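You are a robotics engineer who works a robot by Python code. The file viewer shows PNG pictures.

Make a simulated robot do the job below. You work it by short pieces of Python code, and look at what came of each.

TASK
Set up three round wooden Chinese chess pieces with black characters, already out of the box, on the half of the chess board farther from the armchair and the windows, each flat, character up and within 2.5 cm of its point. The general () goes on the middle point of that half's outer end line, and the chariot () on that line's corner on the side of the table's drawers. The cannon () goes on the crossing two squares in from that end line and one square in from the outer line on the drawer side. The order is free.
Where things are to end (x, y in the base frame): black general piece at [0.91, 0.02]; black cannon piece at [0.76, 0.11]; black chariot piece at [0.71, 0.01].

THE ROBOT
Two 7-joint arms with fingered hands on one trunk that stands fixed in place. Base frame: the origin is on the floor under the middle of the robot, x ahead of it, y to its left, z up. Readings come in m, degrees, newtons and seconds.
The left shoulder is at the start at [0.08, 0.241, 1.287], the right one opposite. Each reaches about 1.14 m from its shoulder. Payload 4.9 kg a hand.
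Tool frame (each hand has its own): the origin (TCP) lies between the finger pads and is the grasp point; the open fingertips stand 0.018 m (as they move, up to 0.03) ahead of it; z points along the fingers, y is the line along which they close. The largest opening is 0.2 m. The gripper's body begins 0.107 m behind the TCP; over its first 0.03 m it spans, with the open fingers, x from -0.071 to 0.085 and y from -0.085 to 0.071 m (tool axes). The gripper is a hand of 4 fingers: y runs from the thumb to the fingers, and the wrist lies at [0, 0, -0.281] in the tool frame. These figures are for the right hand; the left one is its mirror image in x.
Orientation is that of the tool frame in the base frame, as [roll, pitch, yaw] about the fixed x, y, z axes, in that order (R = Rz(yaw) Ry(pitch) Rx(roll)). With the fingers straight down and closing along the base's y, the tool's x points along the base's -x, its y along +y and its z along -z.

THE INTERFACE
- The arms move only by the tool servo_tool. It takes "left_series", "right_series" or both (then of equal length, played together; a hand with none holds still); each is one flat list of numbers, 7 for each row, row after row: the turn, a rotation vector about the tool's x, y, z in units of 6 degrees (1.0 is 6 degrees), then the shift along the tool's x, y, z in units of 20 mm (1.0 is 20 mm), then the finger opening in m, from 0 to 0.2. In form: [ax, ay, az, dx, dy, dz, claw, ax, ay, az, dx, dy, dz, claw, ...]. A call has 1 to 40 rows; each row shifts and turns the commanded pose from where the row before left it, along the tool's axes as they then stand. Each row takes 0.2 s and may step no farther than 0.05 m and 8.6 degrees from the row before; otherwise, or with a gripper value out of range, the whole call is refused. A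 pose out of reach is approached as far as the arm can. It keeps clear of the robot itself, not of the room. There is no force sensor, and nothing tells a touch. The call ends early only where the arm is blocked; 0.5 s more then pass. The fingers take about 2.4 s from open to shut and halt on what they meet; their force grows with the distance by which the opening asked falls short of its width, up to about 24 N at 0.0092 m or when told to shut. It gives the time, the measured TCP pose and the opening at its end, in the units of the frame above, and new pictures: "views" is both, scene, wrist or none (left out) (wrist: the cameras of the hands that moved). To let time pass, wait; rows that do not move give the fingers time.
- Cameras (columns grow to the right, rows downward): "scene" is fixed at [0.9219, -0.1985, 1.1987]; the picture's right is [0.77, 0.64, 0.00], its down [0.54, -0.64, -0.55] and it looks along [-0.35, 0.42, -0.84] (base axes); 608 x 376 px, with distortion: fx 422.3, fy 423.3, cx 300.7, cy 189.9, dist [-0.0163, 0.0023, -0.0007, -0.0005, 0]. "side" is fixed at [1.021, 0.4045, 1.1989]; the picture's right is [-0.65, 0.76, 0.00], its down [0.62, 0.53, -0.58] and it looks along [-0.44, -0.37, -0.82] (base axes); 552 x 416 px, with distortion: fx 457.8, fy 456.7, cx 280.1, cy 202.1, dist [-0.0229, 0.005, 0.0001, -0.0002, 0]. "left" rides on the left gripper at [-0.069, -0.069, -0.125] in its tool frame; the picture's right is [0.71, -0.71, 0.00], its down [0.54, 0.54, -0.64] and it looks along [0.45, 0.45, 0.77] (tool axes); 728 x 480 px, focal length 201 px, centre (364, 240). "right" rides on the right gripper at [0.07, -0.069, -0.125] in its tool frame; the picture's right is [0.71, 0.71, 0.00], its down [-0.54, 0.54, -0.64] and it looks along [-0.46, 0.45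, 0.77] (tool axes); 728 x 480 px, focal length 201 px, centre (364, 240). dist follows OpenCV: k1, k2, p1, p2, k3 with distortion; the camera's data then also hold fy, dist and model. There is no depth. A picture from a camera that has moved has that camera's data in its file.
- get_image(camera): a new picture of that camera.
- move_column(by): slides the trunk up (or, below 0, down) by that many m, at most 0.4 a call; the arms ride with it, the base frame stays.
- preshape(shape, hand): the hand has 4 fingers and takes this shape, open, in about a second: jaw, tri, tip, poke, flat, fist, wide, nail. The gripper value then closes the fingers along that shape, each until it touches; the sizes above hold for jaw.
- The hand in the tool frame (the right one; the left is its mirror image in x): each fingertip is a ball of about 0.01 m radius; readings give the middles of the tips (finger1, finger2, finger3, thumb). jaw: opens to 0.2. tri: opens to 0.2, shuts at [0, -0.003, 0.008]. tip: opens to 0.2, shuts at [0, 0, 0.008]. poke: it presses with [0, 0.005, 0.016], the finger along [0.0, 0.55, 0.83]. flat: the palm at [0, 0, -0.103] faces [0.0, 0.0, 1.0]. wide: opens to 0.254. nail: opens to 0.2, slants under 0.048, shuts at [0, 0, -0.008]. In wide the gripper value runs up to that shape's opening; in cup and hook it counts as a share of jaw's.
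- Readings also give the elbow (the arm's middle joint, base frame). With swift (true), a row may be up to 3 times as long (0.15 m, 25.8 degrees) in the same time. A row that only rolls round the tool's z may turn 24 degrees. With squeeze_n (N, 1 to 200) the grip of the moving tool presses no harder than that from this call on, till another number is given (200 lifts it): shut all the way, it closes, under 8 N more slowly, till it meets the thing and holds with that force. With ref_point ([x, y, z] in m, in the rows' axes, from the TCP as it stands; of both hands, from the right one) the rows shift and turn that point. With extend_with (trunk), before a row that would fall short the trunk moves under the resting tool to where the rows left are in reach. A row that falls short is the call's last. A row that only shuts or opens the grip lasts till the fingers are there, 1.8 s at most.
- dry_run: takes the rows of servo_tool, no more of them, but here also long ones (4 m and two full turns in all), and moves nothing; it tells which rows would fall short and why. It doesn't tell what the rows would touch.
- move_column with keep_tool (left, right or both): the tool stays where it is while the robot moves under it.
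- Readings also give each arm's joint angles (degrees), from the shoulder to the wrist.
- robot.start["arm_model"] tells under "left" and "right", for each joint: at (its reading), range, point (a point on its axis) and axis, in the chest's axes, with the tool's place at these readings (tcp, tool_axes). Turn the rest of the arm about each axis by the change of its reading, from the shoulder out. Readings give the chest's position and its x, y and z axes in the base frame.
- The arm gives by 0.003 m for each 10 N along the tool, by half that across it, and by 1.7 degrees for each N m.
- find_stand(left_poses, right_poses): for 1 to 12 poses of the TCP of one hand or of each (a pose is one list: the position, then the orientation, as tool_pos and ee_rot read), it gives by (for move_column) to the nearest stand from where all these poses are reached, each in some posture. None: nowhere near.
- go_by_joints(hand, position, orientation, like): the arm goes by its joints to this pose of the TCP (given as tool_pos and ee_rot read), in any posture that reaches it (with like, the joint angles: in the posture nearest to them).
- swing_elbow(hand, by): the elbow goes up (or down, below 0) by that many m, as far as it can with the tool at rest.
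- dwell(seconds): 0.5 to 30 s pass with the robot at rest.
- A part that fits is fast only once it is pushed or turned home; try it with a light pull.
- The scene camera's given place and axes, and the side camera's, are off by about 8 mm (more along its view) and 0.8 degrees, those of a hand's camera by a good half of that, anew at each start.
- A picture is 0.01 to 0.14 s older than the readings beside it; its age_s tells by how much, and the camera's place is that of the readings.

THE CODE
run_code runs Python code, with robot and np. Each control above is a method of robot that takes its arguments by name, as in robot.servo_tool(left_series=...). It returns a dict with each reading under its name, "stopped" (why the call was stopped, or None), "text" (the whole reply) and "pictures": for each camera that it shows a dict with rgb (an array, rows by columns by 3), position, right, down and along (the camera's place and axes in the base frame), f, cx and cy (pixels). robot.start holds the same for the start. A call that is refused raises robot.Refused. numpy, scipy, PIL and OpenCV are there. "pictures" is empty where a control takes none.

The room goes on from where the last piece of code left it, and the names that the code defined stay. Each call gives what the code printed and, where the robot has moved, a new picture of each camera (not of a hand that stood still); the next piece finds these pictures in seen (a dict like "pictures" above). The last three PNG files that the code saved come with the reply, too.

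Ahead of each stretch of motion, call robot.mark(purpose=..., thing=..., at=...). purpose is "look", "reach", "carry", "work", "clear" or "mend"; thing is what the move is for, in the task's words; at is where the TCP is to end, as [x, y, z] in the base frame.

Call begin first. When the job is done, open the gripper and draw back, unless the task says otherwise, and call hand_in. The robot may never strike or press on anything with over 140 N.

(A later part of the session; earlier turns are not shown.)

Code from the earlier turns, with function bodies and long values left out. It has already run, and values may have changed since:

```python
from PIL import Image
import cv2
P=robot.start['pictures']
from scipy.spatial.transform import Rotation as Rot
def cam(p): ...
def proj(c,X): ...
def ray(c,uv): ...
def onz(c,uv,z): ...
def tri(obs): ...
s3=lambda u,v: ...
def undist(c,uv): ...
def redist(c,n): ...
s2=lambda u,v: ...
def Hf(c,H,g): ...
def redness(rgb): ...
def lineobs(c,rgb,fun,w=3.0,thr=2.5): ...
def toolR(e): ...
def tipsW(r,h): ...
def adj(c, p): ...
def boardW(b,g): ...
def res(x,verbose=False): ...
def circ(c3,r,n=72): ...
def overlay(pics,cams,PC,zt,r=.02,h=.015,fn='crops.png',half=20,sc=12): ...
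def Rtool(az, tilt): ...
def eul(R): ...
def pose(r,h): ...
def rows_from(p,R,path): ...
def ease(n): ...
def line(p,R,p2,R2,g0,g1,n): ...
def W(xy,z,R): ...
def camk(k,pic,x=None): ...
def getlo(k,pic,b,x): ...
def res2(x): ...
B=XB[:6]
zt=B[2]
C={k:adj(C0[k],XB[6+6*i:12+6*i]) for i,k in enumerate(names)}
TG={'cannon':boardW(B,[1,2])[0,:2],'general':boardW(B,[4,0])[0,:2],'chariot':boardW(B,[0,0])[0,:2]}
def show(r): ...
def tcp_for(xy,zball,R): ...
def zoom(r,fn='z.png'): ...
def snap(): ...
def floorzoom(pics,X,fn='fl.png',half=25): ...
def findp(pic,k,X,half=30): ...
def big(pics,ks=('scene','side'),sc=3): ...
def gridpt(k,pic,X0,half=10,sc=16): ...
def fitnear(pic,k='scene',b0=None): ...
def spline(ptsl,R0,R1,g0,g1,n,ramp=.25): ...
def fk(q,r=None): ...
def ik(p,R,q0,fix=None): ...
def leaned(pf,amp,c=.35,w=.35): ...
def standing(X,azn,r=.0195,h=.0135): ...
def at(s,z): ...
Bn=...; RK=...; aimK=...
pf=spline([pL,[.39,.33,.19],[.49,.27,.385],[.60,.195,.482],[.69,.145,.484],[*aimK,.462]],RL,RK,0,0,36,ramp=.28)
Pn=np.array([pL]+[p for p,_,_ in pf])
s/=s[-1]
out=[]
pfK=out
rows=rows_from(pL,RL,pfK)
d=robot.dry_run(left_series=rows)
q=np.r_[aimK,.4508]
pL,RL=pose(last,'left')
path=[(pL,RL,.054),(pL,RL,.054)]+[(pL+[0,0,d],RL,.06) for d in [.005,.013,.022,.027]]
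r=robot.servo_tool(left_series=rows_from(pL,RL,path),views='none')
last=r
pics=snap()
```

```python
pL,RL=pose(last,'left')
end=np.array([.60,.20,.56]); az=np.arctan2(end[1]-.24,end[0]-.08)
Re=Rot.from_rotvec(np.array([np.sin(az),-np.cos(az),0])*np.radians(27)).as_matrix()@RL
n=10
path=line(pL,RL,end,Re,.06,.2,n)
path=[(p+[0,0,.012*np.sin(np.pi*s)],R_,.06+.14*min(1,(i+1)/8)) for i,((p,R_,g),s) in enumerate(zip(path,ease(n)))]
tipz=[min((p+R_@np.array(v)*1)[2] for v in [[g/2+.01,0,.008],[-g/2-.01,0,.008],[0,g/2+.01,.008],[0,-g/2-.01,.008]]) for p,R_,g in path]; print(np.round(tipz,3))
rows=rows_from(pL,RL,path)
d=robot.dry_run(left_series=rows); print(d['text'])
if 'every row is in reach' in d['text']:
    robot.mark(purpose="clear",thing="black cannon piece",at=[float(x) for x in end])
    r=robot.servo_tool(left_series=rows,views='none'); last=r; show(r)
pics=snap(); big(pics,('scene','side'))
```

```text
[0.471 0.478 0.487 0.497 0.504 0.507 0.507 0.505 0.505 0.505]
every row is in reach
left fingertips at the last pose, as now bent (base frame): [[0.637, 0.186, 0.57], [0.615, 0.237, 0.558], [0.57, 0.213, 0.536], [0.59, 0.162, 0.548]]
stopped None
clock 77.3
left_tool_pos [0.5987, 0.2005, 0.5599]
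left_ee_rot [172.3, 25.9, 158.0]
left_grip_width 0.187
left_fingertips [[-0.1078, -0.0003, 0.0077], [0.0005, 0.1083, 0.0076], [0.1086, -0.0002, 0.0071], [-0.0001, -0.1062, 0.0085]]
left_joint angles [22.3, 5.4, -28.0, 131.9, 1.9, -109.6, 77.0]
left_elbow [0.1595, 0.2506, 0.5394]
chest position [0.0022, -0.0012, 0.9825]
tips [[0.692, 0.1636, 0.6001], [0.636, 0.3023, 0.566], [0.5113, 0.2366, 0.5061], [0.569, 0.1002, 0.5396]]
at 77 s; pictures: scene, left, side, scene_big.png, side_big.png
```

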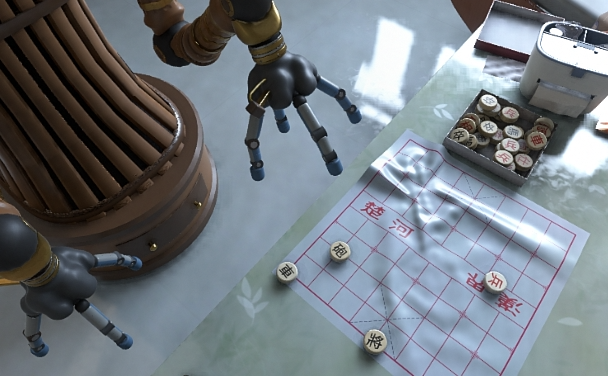

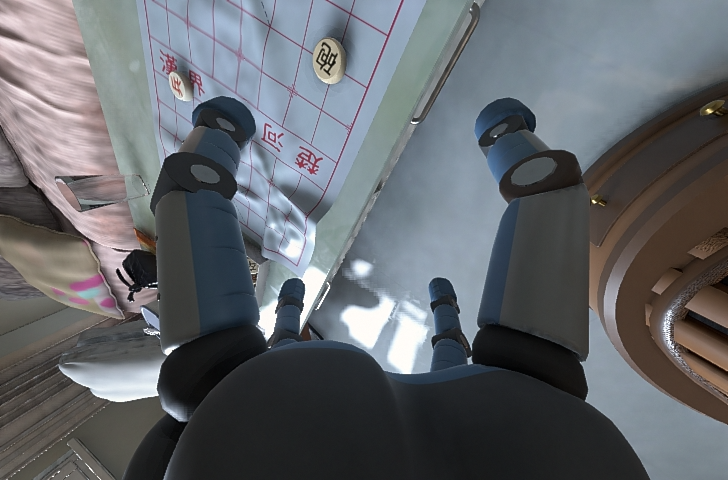

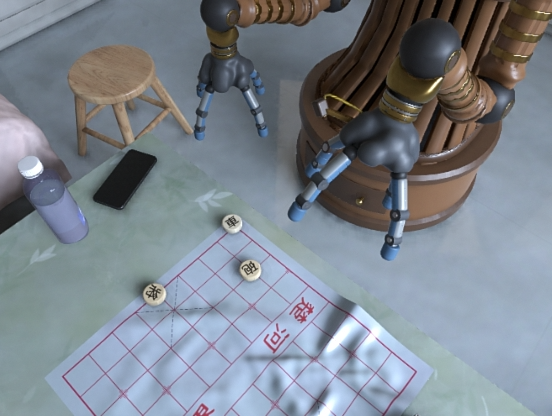

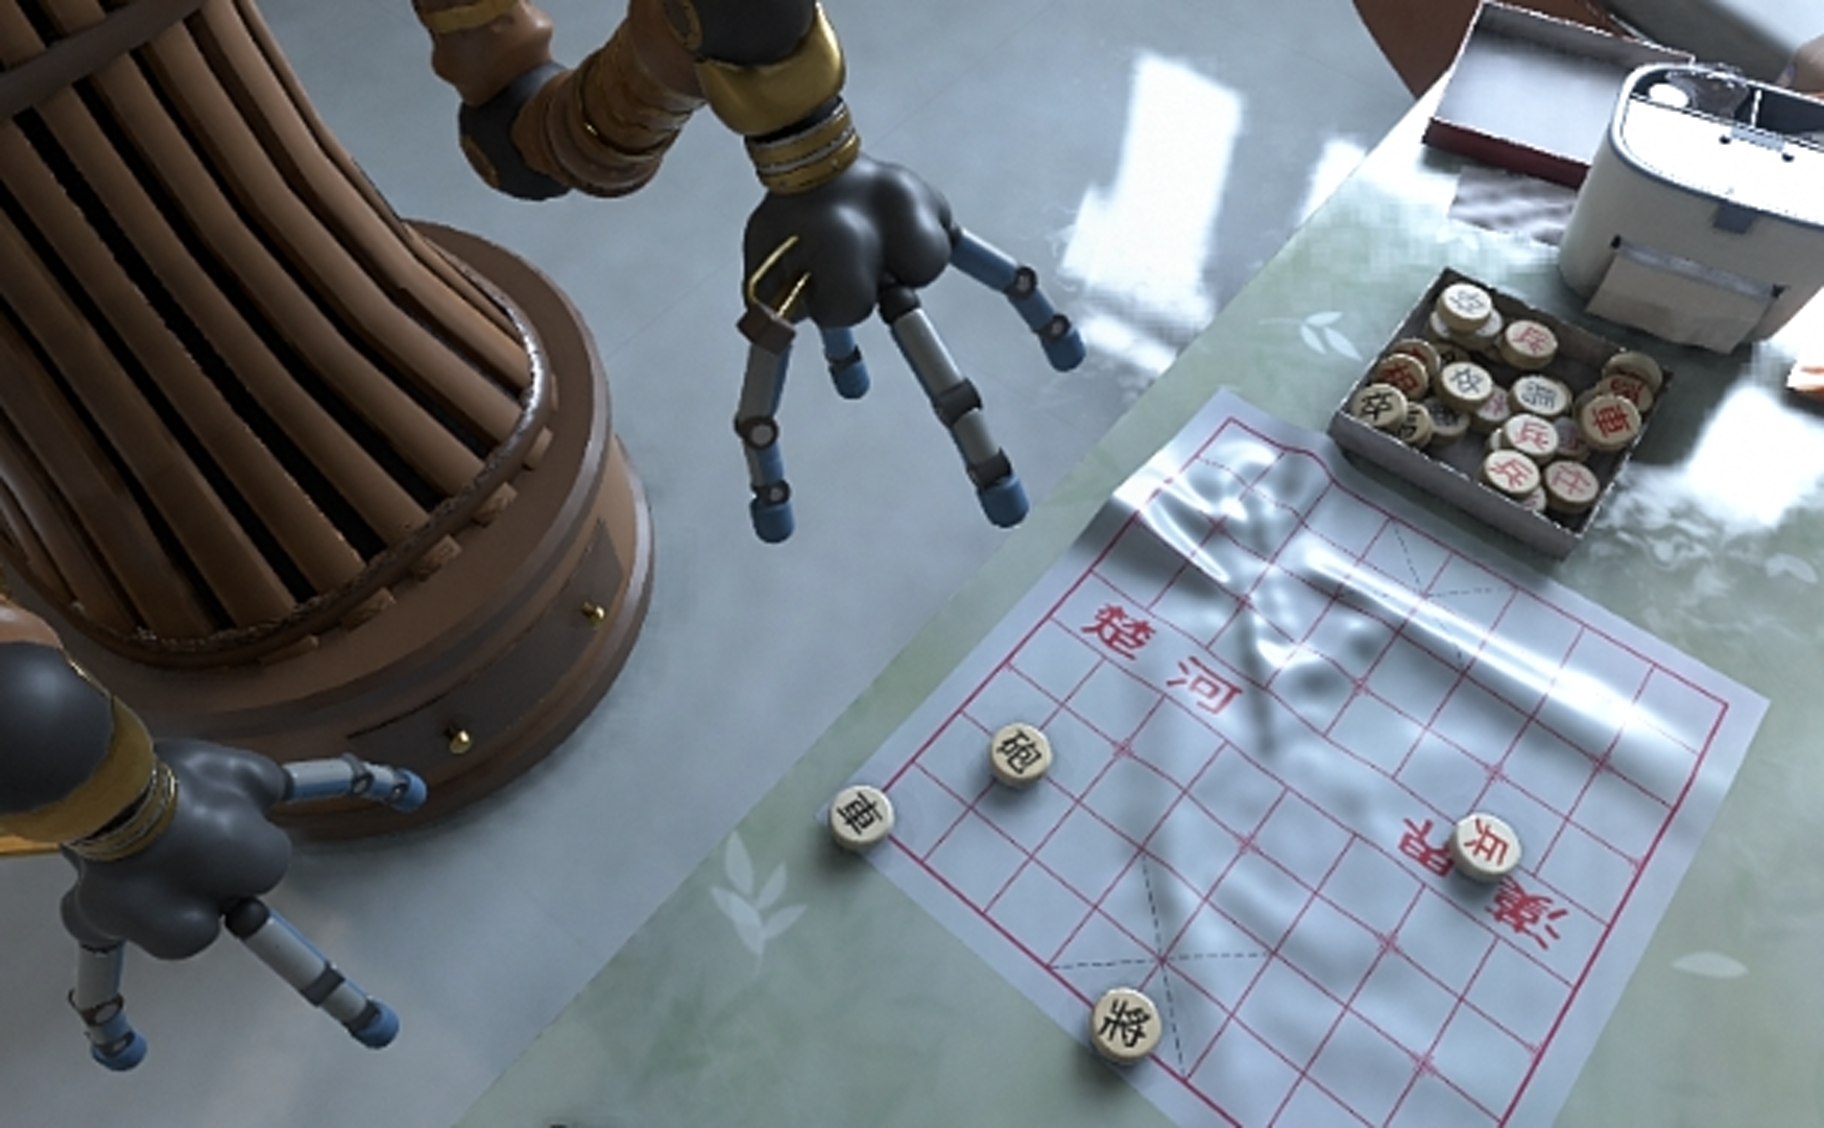

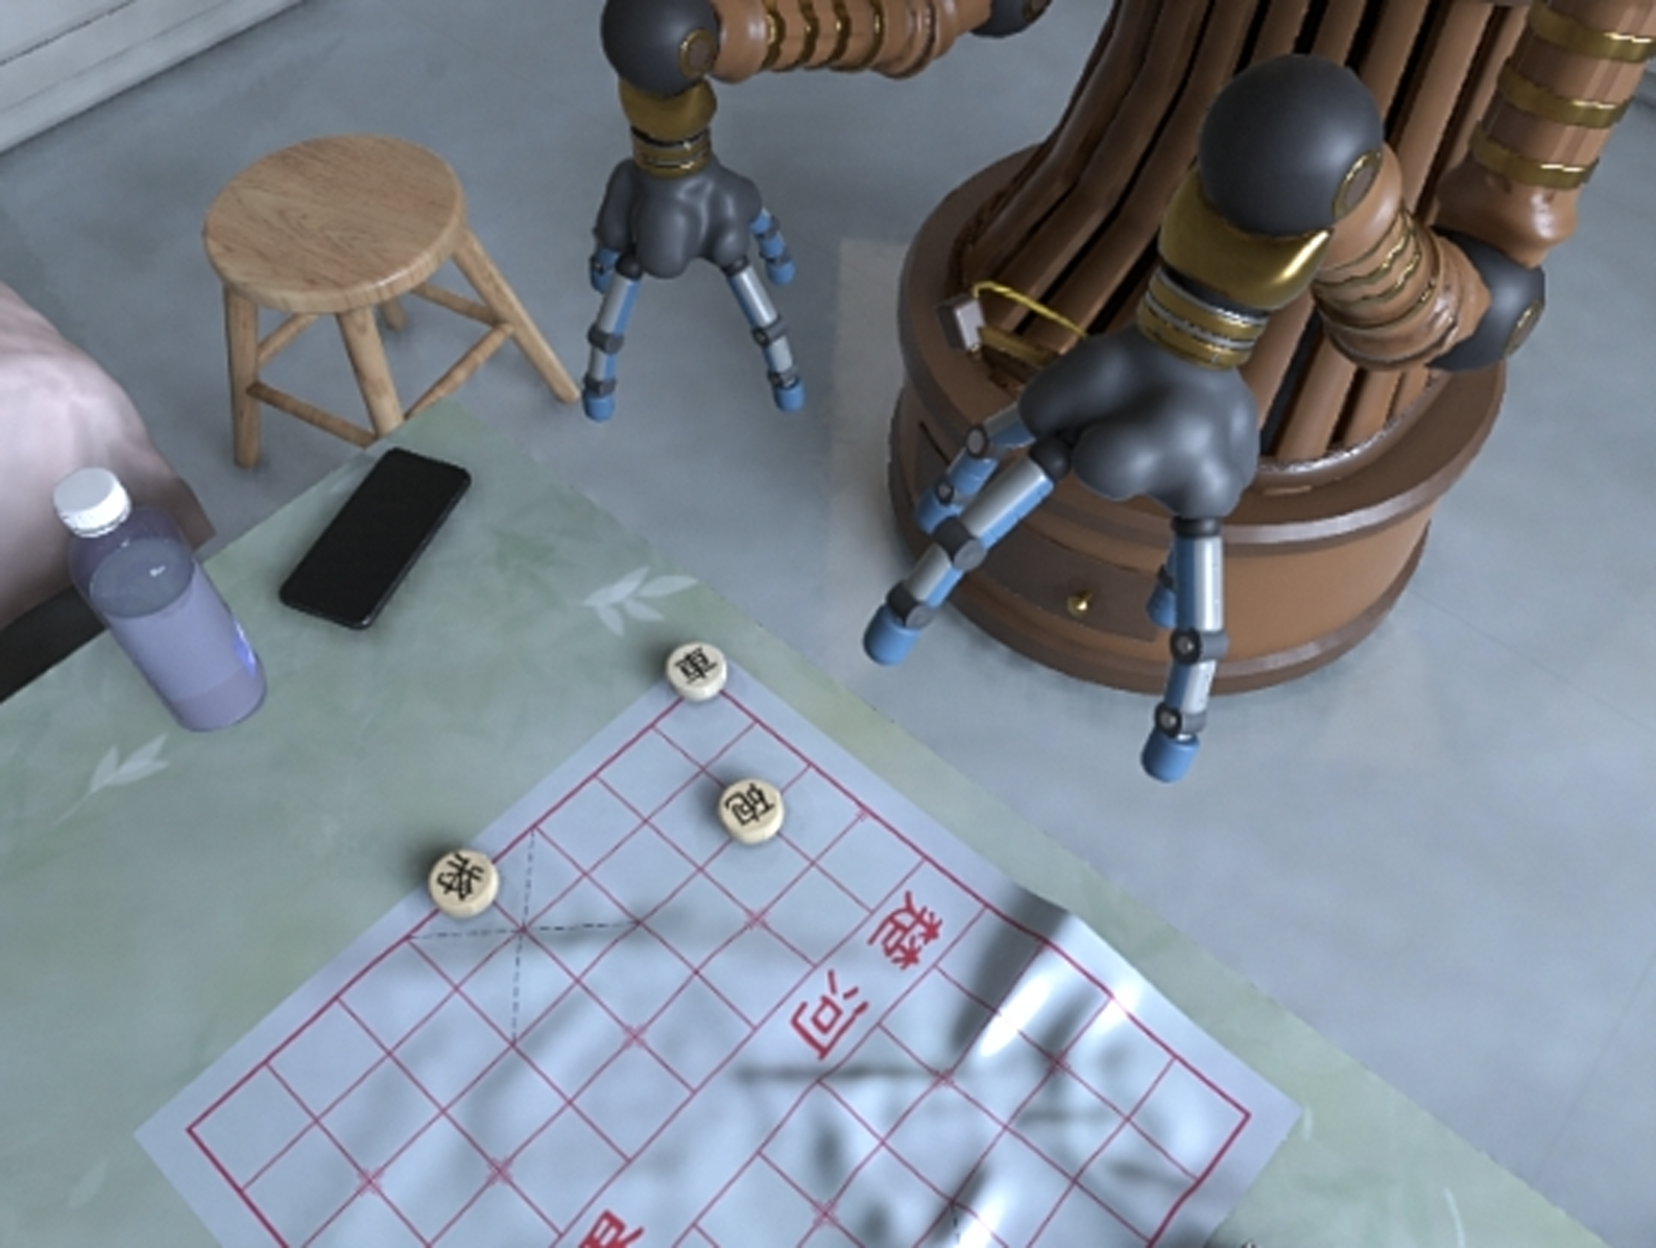

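```python
fin={'general':((1126,1022),(463,880),[.91,.02]),'chariot':((861,815),(697,668),[.71,.01]),'cannon':((1021,752),(751,807),[.76,.11])}
Bn=fitnear(pics['scene'],b0=Bn); now=dict(zip(['chariot','general','cannon'],boardW(Bn,[[0,0],[4,0],[1,2]])[:,:2]))
F={}
for n,(a,b,t) in fin.items():
    X,e=tri([(C['scene'],s3(*a)),(C['side'],s3(*b))]); F[n]=X[:2]
    print(n,X.round(4),'to given',round(np.linalg.norm(X[:2]-t)*1e3,1),'mm; to crossing',round(np.linalg.norm(X[:2]-now[n])*1e3,1),'mm')
overlay(pics,{k:C[k] for k in ['scene','side']},F,zt,r=.0195,h=.0135)
def rect(img,X,half=.022,n=132):
    g=np.linspace(-half,half,n); xx,yy=np.meshgrid(g,-g); W_=np.c_[X[0]+xx.ravel(),X[1]+yy.ravel(),np.full(n*n,zt+.0135)]
    uv=proj(C['scene'],W_).reshape(n,n,2).astype(np.float32); return cv2.remap(img,uv[...,0],uv[...,1],cv2.INTER_CUBIC)
X0=onz(C['scene'],s3(1498,840),zt+.0135); X1=onz(C['scene'],s3(1488,844),zt+.0135)
a=rect(P['scene']['rgb'],X0); b=rect(pics['scene']['rgb'],X1)
ga=a[...,1].astype(np.float32); gb=b[...,1].astype(np.float32); best=[]
for ang in range(-60,61):
    w=cv2.warpAffine(ga,cv2.getRotationMatrix2D((65.5,65.5),ang,1),(132,132))[31:101,31:101]
    best.append((cv2.matchTemplate(gb,w,cv2.TM_CCOEFF_NORMED).max(),ang))
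print('red piece moved',np.linalg.norm(X1-X0).round(4),'turned',max(best))
Image.fromarray(cv2.resize(np.hstack([a,b]),None,fx=3,fy=3)).save('red.png')
print('ridge',tri([(C['scene'],s3(1113,497)),(C['side'],s3(1066,908))]))
```

```text
scene 30 0.35
general [0.905  0.0131 0.4422] to given 8.6 mm; to crossing 5.7 mm
chariot [0.7054 0.0126 0.4411] to given 5.3 mm; to crossing 5.1 mm
cannon [0.7577 0.1097 0.4426] to given 2.3 mm; to crossing 3.7 mm
red piece moved 0.0072 turned (np.float32(0.96518975), -1)
ridge (array([0.69589986, 0.29824145, 0.46518489]), [array([-0.2, -0.3]), array([-0.3,  0.3])])
at 77 s; pictures: crops.png, red.png
```

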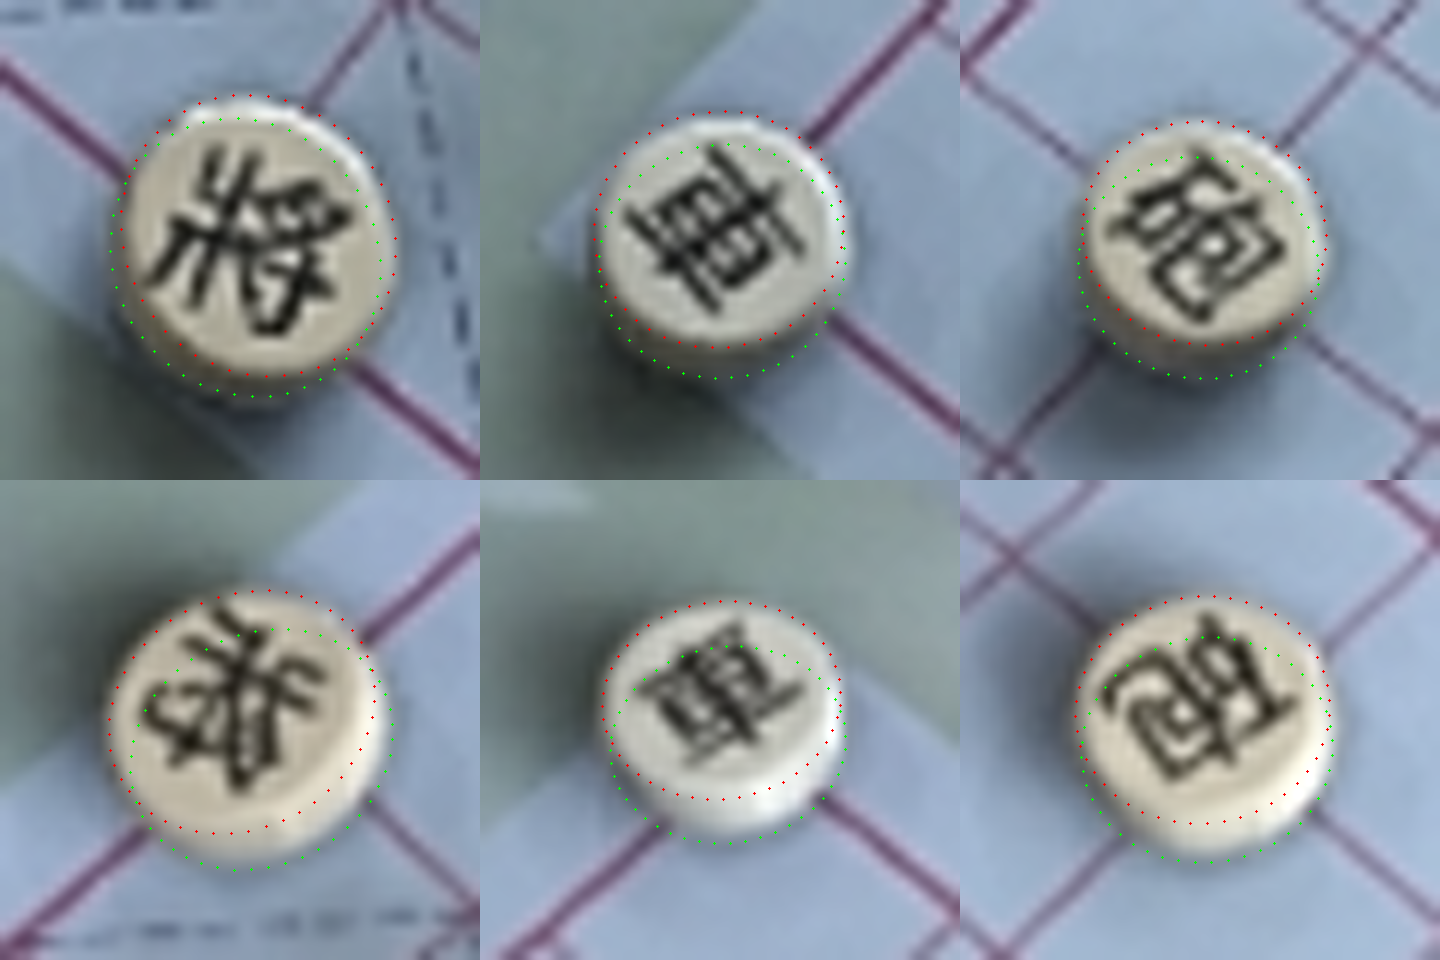

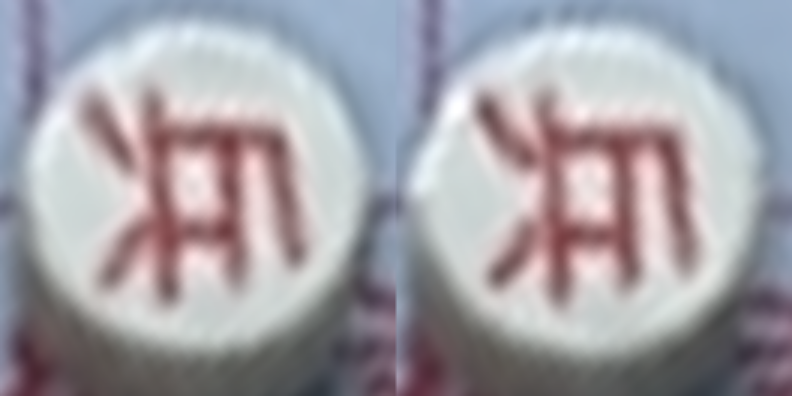

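```python
def crop(img,x0,y0,x1,y1,sc,step=10):
    im=cv2.resize(img[y0:y1,x0:x1],None,fx=sc,fy=sc,interpolation=cv2.INTER_CUBIC).copy()
    for x in range((x0//step+1)*step,x1,step): cv2.putText(im,str(x),(int((x-x0+.5)*sc)-14,12),0,.4,(255,255,0),1); cv2.line(im,(int((x-x0+.5)*sc),14),(int((x-x0+.5)*sc),22),(255,255,0),1)
    for y in range((y0//step+1)*step,y1,step): cv2.putText(im,str(y),(0,int((y-y0+.5)*sc)+4),0,.4,(255,255,0),1); cv2.line(im,(28,int((y-y0+.5)*sc)),(36,int((y-y0+.5)*sc)),(255,255,0),1)
    return im
Image.fromarray(crop(pics['scene']['rgb'],340,120,490,240,10)).save('a.png')
Image.fromarray(crop(pics['side']['rgb'],300,280,450,416,10)).save('b.png')
```

```text
at 77 s; pictures: a.png, b.png
```

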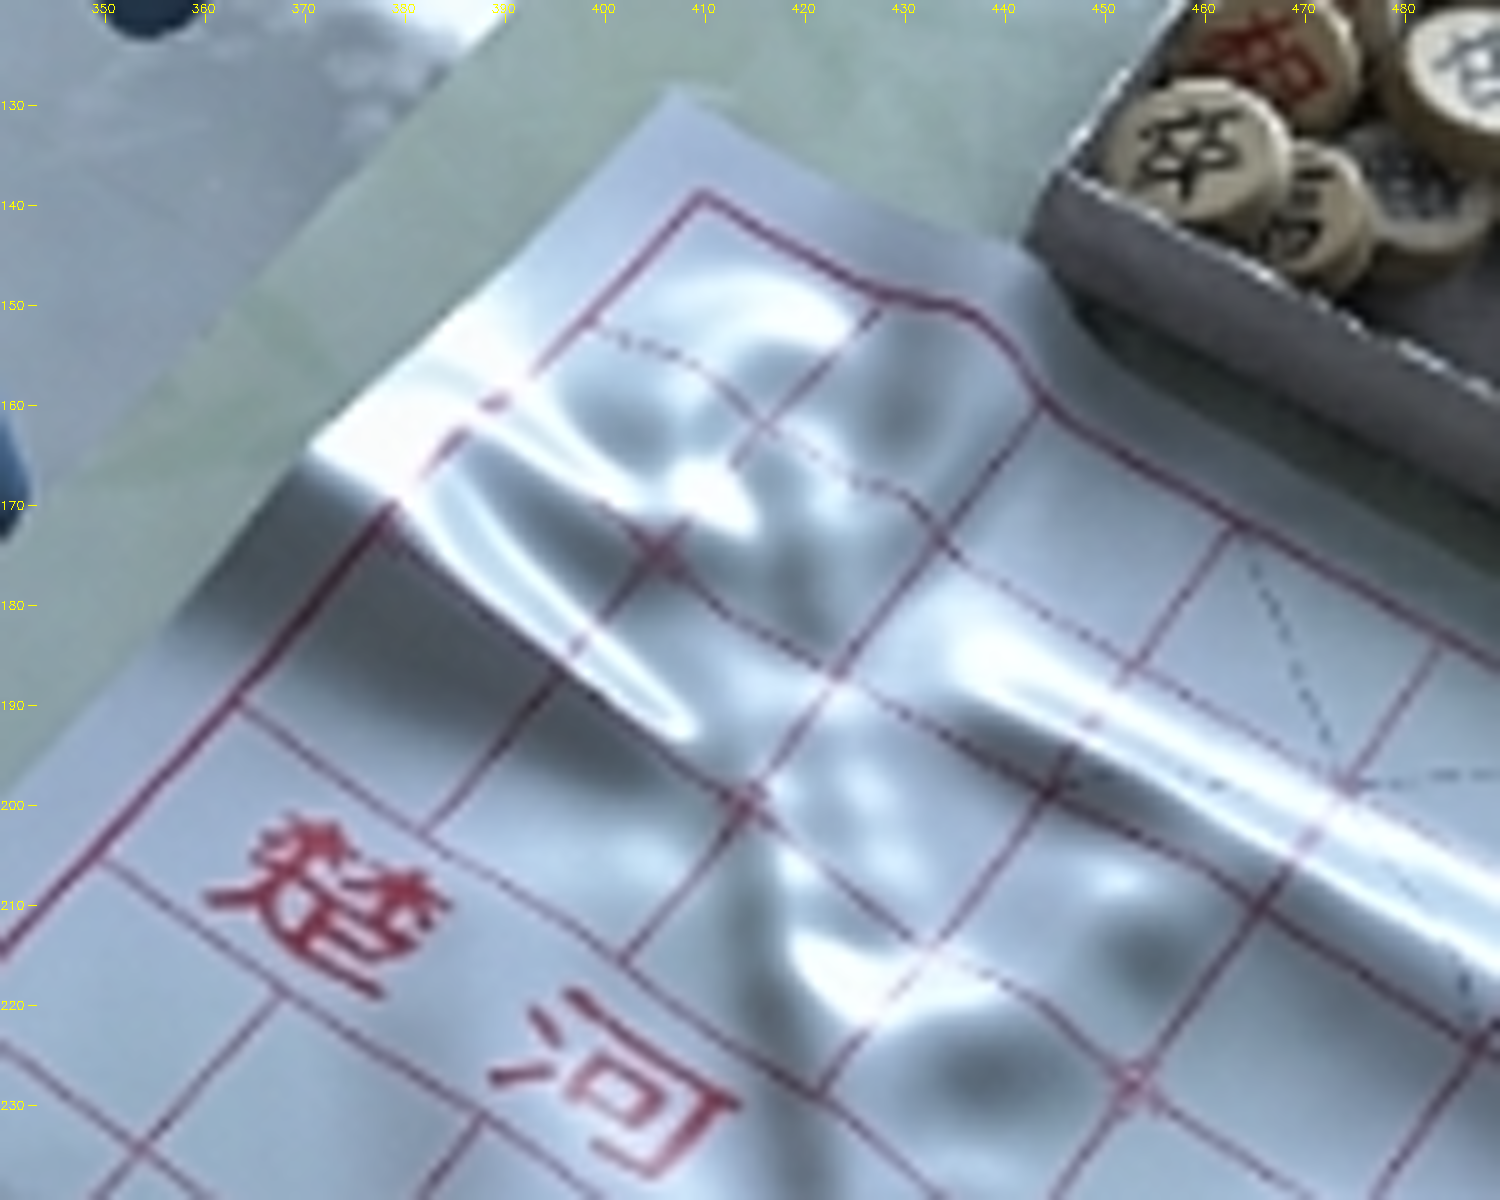

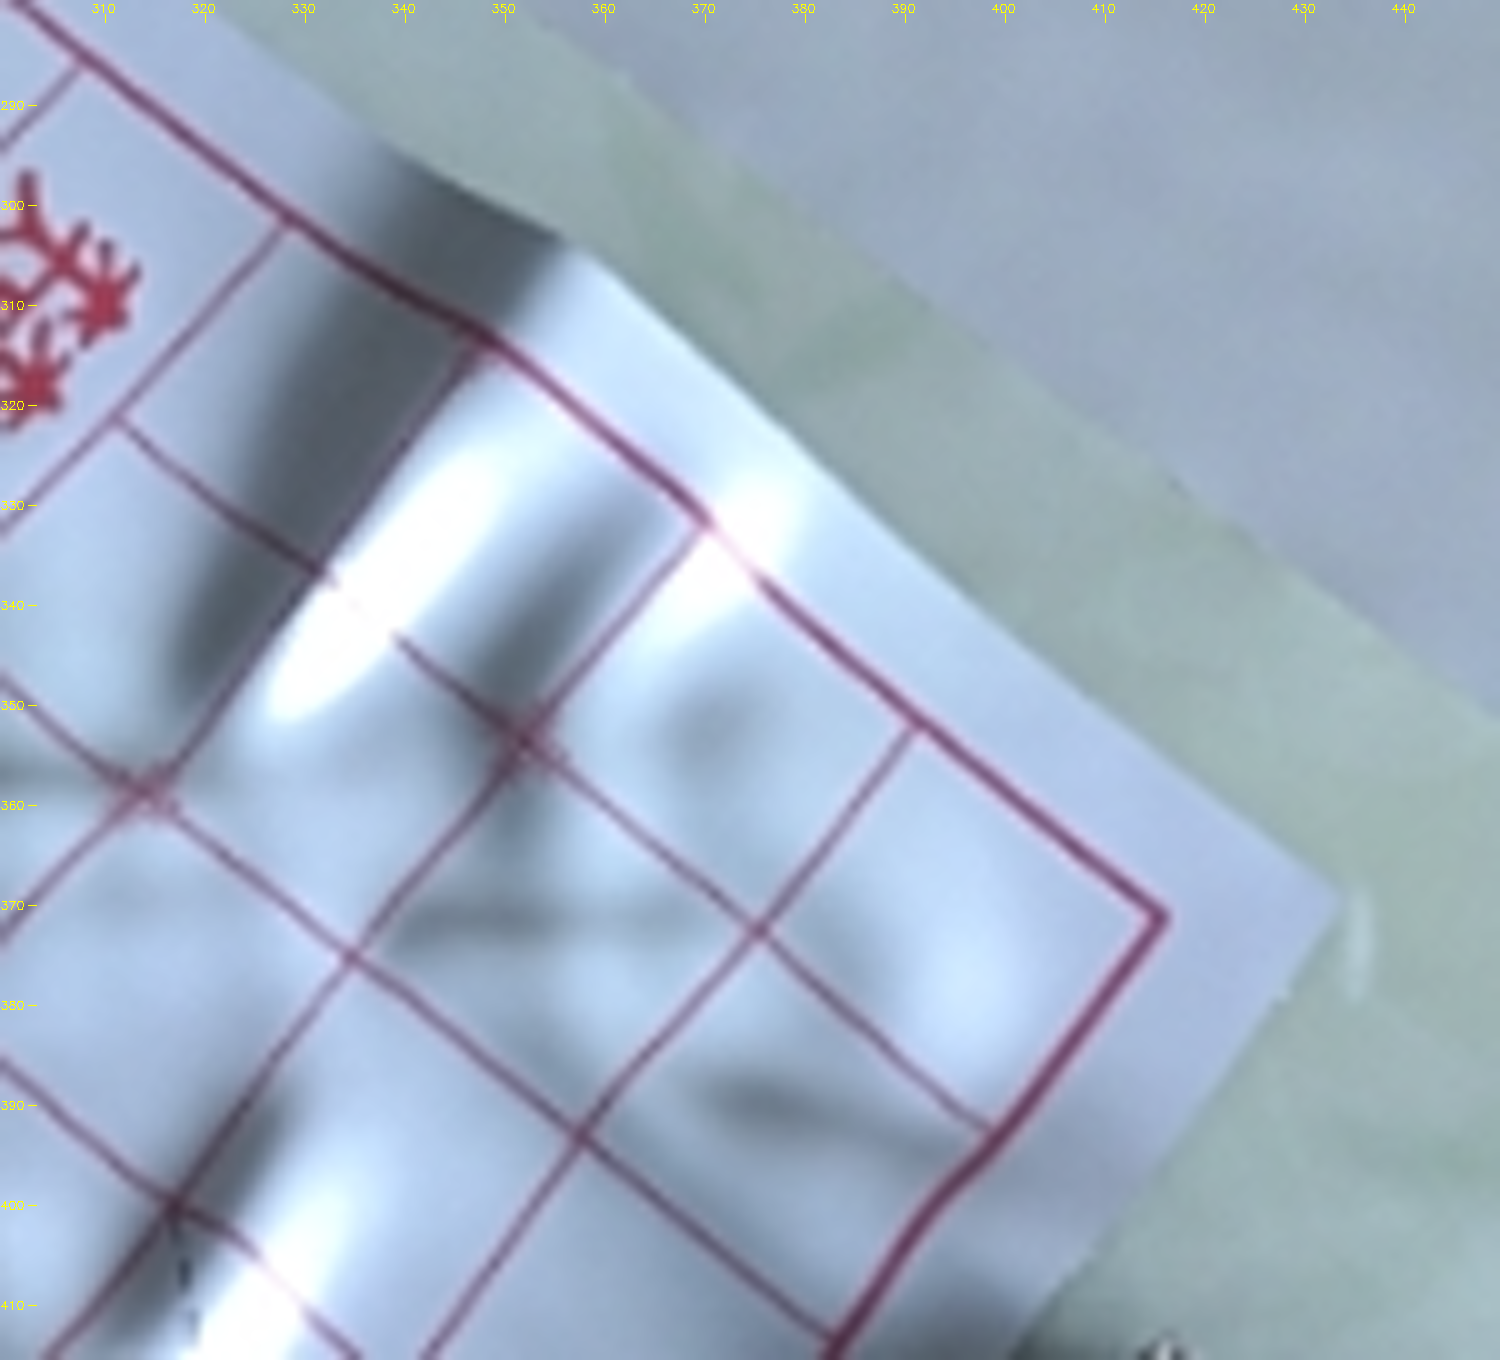

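```python
A_=lambda u,v:(340+(u+.5)/10-.5,120+(v+.5)/10-.5); B_=lambda u,v:(300+(u+.5)/10-.5,280+(v+.5)/10-.5)
for g,a,b in [((0,5),(240,700),(288,220)),((0,6),(392,510),(487,335)),((1,6),(570,660),(325,575)),((2,6),(748,802),(143,792)),((1,7),(657,553),(527,738)),((0,8),(592,322),(918,720)),((0,9),(703,195),(1163,915)),((1,9),(890,298),(1000,1135)),((2,9),(1045,400),(835,1343)),((3,7),(1052,792),(172,1205))]:
    X,e=tri([(C['scene'],A_(*a)),(C['side'],B_(*b))]); print(g,X.round(4),((X-boardW(B,g)[0])*1e3).round(1),e)
```

```text
(0, 5) [0.7113 0.2569 0.4345] [2.6 4.4 4.2] [array([-0., -0.]), array([-0.,  0.])]
(0, 6) [0.7164 0.3003 0.461 ] [ 8.  -0.4 30.6] [array([0., 0.]), array([ 0., -0.])]
(1, 6) [0.7625 0.3023 0.4456] [ 4.8  1.4 15.2] [array([-0., -0.]), array([-0.,  0.])]
(2, 6) [0.8089 0.3006 0.4384] [ 1.7 -0.7  8. ] [array([0., 0.]), array([ 0., -0.])]
(1, 7) [0.7601 0.3434 0.437 ] [ 2.7 -5.7  6.7] [array([-0.1, -0.1]), array([-0.1,  0.1])]
(0, 8) [0.7139 0.3912 0.4329] [ 6.1 -5.7  2.6] [array([-0.2, -0.2]), array([-0.3,  0.3])]
(0, 9) [0.7139 0.4394 0.4316] [ 6.5 -5.5  1.2] [array([-0.1, -0.1]), array([-0.1,  0.1])]
(1, 9) [0.7629 0.4373 0.4357] [ 6.1 -8.   5.3] [array([-0.2, -0.3]), array([-0.4,  0.4])]
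(2, 9) [0.8048 0.4345 0.4347] [ -1.4 -11.1   4.4] [array([-0., -0.]), array([-0.,  0.])]
(3, 7) [0.8564 0.3439 0.4368] [ 0.2 -5.9  6.5] [array([-0.1, -0.1]), array([-0.1,  0.1])]
at 77 s; pictures: none, as the robot has not moved
```

```python
pL,RL=pose(last,'left'); RS=Rtool(-18,0); spot=np.array([.726,.422])
n=13
path=spline([pL,[.665,.31,.545],[.715,.402,.495],[*spot,.463]],RL,RS,.2,.03,n,ramp=.35)
path=[(p,R_,max(.03,.2-.17*(i+1)/8)) for i,(p,R_,g) in enumerate(path)]
for i,(p,R_,g) in enumerate(path):
    gg=max(g,.2-.085*.2*max(0,i-1))  # fingers may lag
    T=np.array([p+R_@np.array(v) for v in [[gg/2+.01,0,.008],[-gg/2-.01,0,.008],[0,gg/2+.01,.008],[0,-gg/2-.01,.008]]]); print(p.round(3),round(gg,3),T[:,2].min().round(3),T[:,0].max().round(3),T[:,1].max().round(3))
rows=rows_from(pL,RL,path)
d=robot.dry_run(left_series=rows+rows_from(path[-1][0],RS,[(np.r_[spot,.4475],RS,.03),(np.r_[spot+[-.007,.009],.4475],RS,.03)])); print(d['text'])
if 'every row is in reach' in d['text']:
    robot.mark(purpose="mend",thing="chess board",at=[.719,.431,.4475])
    r=robot.servo_tool(left_series=rows,views='none'); last=r; show(r)
    pics=snap(); zoom(pics)
```

```text
[0.601 0.205 0.56 ] 0.2 0.505 0.697 0.308
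[0.609 0.217 0.559] 0.2 0.506 0.706 0.32
[0.62  0.235 0.557] 0.183 0.511 0.711 0.331
[0.635 0.258 0.554] 0.166 0.516 0.719 0.346
[0.65  0.283 0.551] 0.149 0.518 0.728 0.363
[0.664 0.309 0.545] 0.132 0.519 0.736 0.38
[0.679 0.335 0.538] 0.115 0.516 0.743 0.398
[0.692 0.359 0.528] 0.098 0.511 0.749 0.415
[0.704 0.382 0.514] 0.081 0.5 0.753 0.43
[0.714 0.401 0.497] 0.064 0.486 0.755 0.44
[0.721 0.413 0.479] 0.047 0.47 0.753 0.444
[0.725 0.42  0.467] 0.03 0.459 0.749 0.443
[0.726 0.422 0.463] 0.03 0.455 0.75 0.446
every row is in reach
left fingertips at the last pose, as now bent (base frame): [[0.824, 0.398, 0.441], [0.753, 0.536, 0.442], [0.614, 0.466, 0.441], [0.686, 0.328, 0.44]]
stopped None
clock 80.9
left_tool_pos [0.7263, 0.4245, 0.4636]
left_ee_rot [179.6, -0.2, 161.9]
left_grip_width 0.0333
left_fingertips [[-0.0215, -0.0001, 0.0079], [-0.0001, 0.0223, 0.0065], [0.0227, 0.0, 0.0074], [0.0008, -0.0262, 0.0066]]
left_joint angles [38.6, 36.4, -36.2, 80.8, 21.5, -110.0, 71.6]
left_elbow [0.3201, 0.4026, 0.6424]
chest position [0.0032, 0.0012, 0.981]
tips [[0.7467, 0.4178, 0.4556], [0.7333, 0.4457, 0.4573], [0.7047, 0.4316, 0.4563], [0.7174, 0.3999, 0.4568]]
at 81 s; pictures: scene, left, side, z.png
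```

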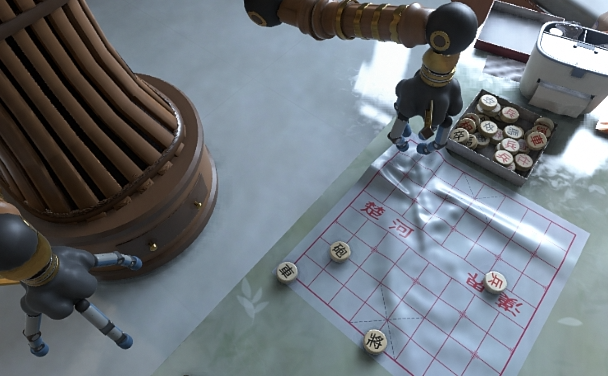

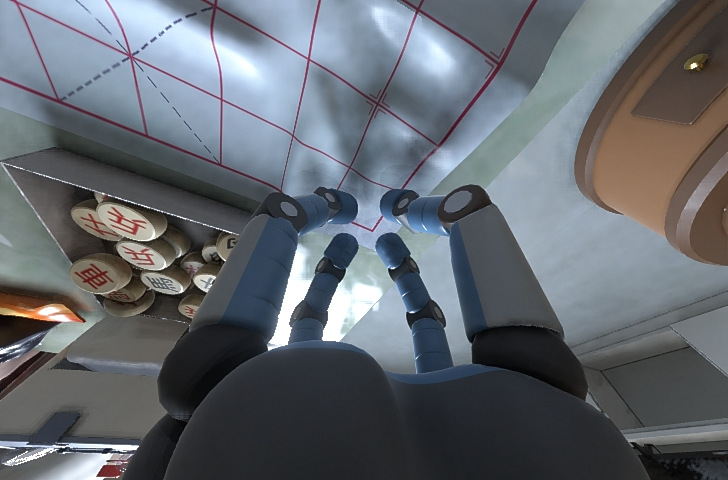

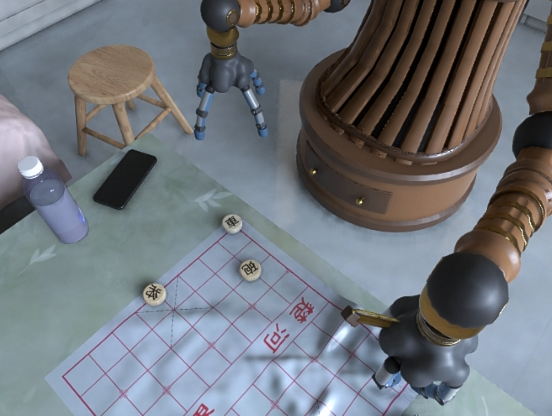

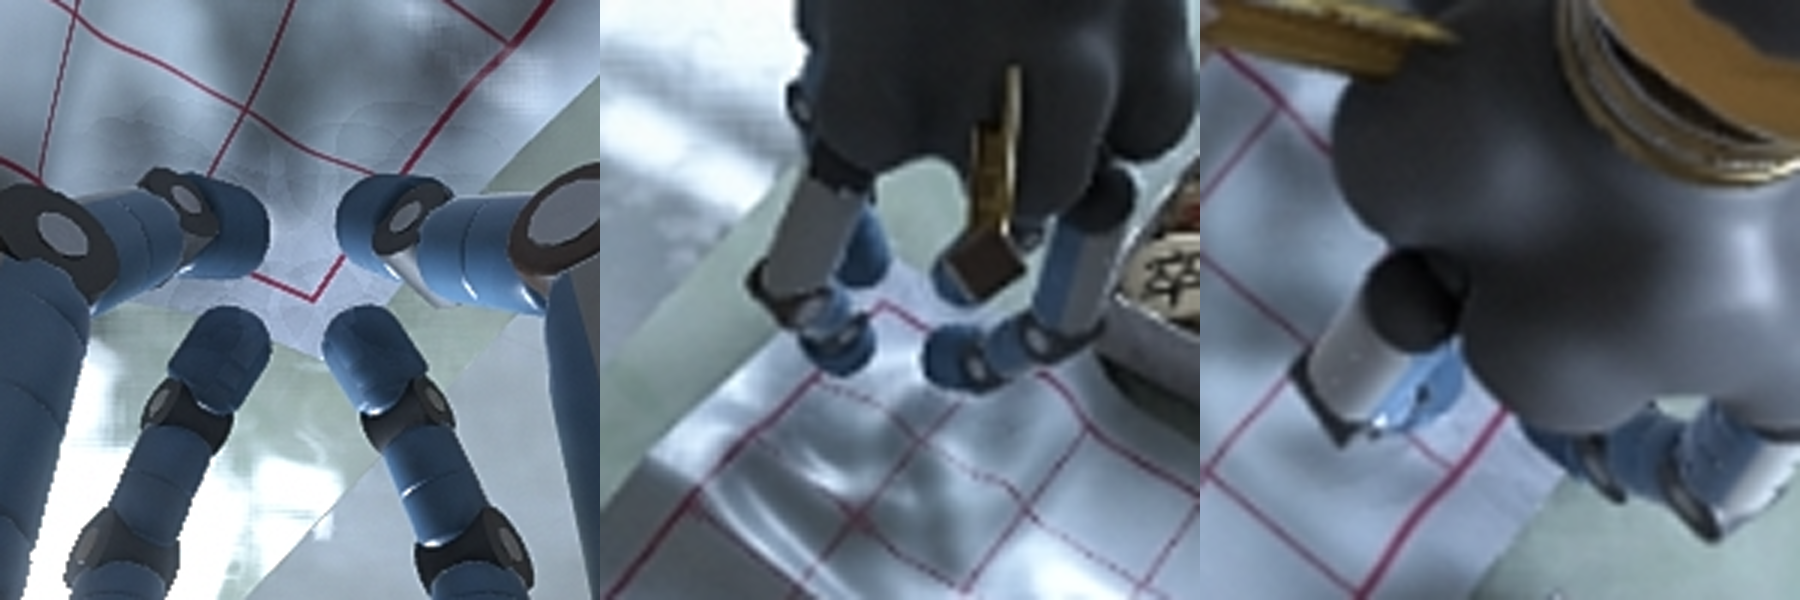

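```python
pL,RL=pose(last,'left')
q=np.r_[pL[:2],.4468]; dv=np.array([-.008,.010,0])
path=[(pL+(q-pL)*s,RS,.03) for s in (.4,.8,1)]+[(q+dv*s,RS,.03) for s in (.1,.35,.65,.9,1)]
r=robot.servo_tool(left_series=rows_from(pL,RL,path),views='none'); last=r; show(r)
pics=snap(); big(pics,('scene','side'))
```

```text
stopped None
clock 83.0
left_tool_pos [0.7196, 0.4329, 0.4489]
left_ee_rot [-180.0, 0.3, 162.0]
left_grip_width 0.0305
left_fingertips [[-0.0248, -0.0003, 0.0082], [-0.0004, 0.0254, 0.0082], [0.0242, -0.0001, 0.0076], [-0.0002, -0.0251, 0.0085]]
left_joint angles [39.9, 34.9, -35.9, 80.9, 20.9, -108.7, 69.9]
left_elbow [0.3117, 0.4022, 0.6321]
chest position [0.0029, 0.0011, 0.981]
tips [[0.7431, 0.4249, 0.4408], [0.7279, 0.4569, 0.4407], [0.6966, 0.4403, 0.4412], [0.7121, 0.409, 0.4404]]
at 83 s; pictures: scene, left, side, scene_big.png, side_big.png
```

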